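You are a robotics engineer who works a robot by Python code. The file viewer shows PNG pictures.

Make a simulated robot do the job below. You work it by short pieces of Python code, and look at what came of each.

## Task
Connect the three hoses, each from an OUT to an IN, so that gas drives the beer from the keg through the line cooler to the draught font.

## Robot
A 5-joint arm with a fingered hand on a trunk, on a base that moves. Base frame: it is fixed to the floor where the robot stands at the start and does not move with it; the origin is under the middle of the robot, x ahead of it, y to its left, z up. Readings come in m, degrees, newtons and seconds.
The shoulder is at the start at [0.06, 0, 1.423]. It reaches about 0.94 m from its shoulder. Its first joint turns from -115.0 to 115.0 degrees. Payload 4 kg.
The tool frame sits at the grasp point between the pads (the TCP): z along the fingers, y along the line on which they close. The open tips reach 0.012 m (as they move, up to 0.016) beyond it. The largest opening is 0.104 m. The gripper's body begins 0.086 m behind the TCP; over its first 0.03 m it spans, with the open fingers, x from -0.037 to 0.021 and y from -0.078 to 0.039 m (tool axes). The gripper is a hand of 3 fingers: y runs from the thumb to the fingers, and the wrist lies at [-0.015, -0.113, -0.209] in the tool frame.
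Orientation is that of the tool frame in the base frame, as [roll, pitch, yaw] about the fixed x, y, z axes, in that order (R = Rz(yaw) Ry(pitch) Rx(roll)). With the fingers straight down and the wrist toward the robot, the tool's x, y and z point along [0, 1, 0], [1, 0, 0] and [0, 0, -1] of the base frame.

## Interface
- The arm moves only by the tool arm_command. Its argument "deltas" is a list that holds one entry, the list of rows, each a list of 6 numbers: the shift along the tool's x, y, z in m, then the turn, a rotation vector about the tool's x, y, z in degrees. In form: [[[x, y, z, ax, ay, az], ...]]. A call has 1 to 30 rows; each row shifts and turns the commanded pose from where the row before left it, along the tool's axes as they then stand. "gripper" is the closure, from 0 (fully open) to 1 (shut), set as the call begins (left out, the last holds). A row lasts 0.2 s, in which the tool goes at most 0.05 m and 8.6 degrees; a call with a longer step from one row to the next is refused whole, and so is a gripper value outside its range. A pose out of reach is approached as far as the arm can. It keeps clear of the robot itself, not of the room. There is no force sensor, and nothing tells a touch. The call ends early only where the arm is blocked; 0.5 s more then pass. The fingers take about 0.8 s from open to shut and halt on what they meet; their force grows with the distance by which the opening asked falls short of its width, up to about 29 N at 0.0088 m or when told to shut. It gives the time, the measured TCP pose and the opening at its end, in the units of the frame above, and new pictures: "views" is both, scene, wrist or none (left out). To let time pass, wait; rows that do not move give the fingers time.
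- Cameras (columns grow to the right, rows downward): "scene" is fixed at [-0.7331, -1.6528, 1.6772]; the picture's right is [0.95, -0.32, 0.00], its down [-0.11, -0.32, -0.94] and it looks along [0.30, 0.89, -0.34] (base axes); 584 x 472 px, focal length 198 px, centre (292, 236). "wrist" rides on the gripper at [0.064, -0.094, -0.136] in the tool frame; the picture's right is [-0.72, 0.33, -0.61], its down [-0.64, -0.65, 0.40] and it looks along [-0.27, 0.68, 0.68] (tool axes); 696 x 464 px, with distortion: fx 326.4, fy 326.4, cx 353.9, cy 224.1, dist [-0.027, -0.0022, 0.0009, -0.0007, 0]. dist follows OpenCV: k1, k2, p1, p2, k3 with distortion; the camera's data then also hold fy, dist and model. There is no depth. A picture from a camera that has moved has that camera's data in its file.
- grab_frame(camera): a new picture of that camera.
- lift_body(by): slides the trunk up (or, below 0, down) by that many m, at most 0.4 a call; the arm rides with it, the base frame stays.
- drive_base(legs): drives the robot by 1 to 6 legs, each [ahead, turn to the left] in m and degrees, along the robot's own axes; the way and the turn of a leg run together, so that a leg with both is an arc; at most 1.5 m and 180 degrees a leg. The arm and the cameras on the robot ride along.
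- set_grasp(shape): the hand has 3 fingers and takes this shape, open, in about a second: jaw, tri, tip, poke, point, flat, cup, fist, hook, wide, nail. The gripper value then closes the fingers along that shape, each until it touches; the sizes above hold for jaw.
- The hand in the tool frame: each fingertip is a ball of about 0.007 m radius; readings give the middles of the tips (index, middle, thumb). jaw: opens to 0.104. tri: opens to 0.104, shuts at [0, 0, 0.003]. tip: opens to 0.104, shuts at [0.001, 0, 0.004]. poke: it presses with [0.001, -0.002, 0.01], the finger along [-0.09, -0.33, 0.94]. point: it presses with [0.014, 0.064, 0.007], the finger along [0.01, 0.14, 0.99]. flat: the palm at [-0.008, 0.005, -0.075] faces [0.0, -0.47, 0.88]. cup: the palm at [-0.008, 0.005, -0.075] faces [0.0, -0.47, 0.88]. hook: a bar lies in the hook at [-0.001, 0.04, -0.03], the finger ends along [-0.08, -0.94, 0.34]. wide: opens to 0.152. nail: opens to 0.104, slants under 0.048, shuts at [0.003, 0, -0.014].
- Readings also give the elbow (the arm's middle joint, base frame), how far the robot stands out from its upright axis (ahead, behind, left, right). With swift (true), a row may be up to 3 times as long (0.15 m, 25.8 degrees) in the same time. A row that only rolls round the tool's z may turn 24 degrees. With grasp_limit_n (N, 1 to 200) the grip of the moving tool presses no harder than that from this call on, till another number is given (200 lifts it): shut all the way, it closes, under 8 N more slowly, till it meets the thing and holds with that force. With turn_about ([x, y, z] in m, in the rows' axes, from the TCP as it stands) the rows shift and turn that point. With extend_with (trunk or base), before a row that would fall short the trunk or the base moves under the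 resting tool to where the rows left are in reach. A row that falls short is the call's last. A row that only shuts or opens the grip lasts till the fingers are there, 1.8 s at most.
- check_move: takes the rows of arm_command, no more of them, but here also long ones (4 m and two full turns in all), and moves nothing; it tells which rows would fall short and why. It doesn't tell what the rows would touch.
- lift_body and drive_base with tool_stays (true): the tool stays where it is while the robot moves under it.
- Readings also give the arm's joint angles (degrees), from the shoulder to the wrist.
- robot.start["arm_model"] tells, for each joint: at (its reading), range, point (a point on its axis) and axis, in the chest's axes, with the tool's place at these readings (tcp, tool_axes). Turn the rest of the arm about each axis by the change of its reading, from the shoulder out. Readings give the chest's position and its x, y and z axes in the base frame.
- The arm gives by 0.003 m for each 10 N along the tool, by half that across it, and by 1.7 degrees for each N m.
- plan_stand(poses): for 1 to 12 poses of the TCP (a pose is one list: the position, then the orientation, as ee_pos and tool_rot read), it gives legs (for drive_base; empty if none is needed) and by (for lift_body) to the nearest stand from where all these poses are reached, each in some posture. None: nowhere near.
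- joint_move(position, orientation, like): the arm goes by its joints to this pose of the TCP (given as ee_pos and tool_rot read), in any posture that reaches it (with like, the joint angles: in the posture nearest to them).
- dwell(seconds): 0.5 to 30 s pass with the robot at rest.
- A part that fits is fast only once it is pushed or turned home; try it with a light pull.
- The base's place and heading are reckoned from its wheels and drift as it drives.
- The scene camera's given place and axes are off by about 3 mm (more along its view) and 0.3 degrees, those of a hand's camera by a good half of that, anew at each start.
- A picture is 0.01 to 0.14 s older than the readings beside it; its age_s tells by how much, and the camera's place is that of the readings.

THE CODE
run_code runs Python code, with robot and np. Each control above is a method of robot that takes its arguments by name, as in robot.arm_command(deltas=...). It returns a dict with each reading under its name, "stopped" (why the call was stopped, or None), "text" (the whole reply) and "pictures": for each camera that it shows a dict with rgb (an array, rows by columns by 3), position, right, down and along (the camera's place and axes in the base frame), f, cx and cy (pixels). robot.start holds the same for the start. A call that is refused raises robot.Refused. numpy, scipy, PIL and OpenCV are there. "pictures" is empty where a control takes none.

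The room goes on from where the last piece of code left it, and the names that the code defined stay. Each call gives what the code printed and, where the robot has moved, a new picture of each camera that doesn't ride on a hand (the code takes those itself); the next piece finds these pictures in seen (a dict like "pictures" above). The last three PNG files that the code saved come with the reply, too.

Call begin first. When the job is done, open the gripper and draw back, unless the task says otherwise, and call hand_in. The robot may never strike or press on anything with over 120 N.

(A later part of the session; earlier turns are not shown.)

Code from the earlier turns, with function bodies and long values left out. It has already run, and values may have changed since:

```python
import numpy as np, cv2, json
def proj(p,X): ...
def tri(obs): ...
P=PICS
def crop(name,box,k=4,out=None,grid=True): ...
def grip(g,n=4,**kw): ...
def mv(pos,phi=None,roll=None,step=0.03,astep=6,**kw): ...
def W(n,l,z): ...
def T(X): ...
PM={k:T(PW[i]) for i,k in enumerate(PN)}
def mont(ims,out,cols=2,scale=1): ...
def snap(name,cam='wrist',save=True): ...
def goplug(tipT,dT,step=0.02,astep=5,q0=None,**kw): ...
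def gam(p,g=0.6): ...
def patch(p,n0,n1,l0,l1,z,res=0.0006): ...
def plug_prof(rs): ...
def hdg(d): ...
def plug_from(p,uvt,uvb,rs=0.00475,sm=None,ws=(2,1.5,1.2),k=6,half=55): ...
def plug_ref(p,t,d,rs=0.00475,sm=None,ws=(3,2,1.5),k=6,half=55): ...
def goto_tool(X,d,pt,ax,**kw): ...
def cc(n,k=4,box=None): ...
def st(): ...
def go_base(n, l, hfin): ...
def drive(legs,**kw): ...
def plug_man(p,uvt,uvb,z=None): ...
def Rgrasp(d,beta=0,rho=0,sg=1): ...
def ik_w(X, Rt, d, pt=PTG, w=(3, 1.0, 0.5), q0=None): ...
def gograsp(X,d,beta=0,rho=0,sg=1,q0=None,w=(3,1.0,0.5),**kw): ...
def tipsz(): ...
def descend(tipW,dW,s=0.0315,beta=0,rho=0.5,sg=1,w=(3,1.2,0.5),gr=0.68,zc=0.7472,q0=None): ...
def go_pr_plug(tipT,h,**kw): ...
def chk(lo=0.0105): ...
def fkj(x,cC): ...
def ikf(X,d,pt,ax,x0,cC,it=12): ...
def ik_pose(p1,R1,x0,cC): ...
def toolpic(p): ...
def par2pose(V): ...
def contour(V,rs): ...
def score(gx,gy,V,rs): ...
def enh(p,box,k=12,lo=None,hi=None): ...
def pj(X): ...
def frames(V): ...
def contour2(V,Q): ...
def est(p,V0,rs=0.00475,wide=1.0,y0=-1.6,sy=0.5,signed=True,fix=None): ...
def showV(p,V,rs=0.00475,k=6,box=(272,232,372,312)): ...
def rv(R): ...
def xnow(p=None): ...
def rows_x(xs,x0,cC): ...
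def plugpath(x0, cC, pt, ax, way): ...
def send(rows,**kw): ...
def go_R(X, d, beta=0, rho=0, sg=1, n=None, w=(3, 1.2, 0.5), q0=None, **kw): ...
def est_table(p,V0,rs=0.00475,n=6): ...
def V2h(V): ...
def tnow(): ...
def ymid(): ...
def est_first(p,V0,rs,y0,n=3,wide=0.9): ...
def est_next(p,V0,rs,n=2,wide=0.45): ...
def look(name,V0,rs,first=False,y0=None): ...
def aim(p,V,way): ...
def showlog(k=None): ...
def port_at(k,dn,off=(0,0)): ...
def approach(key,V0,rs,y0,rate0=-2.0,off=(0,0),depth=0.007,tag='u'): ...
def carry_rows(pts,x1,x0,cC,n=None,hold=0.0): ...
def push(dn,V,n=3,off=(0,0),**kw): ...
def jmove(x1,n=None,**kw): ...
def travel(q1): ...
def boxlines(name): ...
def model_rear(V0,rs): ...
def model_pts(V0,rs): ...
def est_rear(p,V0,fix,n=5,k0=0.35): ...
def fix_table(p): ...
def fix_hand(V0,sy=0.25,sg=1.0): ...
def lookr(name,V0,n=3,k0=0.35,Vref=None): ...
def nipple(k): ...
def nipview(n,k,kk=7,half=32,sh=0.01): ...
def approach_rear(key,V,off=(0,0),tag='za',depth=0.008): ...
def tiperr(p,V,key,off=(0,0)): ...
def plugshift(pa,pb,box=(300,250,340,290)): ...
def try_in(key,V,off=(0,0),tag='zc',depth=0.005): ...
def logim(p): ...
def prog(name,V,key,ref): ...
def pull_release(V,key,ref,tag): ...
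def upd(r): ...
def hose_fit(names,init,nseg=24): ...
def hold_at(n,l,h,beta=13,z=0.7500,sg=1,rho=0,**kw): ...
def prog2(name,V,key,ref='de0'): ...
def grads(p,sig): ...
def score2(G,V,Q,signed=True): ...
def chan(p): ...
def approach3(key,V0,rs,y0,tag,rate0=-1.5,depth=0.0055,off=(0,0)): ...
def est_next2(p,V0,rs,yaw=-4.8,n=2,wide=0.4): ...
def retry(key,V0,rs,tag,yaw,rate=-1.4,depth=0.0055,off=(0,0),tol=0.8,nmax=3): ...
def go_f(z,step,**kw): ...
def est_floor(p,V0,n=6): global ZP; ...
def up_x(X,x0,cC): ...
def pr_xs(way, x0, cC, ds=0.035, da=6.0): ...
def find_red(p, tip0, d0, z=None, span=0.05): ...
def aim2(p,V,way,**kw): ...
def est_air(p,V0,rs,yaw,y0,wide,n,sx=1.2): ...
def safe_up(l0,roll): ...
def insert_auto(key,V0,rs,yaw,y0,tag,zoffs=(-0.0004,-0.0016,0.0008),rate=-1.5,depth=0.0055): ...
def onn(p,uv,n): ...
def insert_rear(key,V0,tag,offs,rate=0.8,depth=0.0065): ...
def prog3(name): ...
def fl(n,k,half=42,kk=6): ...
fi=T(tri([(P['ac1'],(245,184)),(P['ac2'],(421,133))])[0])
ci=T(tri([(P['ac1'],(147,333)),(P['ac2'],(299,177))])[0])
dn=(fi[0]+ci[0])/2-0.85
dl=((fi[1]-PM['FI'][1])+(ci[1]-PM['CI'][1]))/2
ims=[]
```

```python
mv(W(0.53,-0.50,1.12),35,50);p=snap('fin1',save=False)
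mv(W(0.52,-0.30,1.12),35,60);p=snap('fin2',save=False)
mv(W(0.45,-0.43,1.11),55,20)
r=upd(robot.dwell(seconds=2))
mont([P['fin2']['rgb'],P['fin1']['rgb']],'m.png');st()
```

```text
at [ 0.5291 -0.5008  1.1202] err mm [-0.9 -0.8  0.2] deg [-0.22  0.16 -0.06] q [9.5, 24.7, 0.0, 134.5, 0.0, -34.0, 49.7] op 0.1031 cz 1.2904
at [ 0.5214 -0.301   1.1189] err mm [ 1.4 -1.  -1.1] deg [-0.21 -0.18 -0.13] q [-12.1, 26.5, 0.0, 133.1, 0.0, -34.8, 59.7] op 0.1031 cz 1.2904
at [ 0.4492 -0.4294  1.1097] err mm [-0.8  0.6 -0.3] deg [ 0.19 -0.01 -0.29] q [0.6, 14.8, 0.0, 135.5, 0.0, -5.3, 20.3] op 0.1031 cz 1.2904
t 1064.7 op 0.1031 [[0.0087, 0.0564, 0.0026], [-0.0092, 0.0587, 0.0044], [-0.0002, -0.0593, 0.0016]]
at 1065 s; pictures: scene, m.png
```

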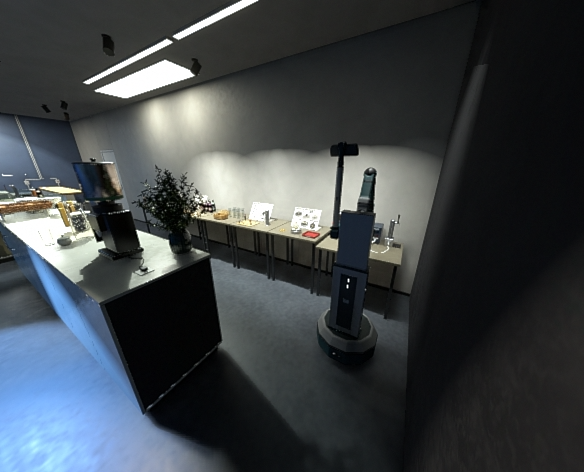

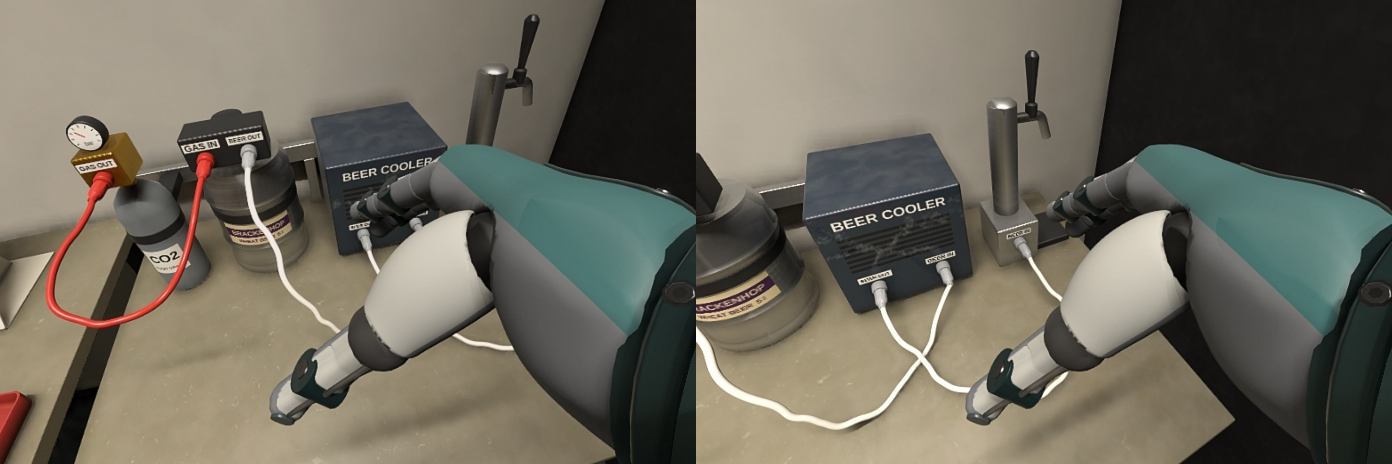

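Request:
hand_in()

```text
Handed in.
```

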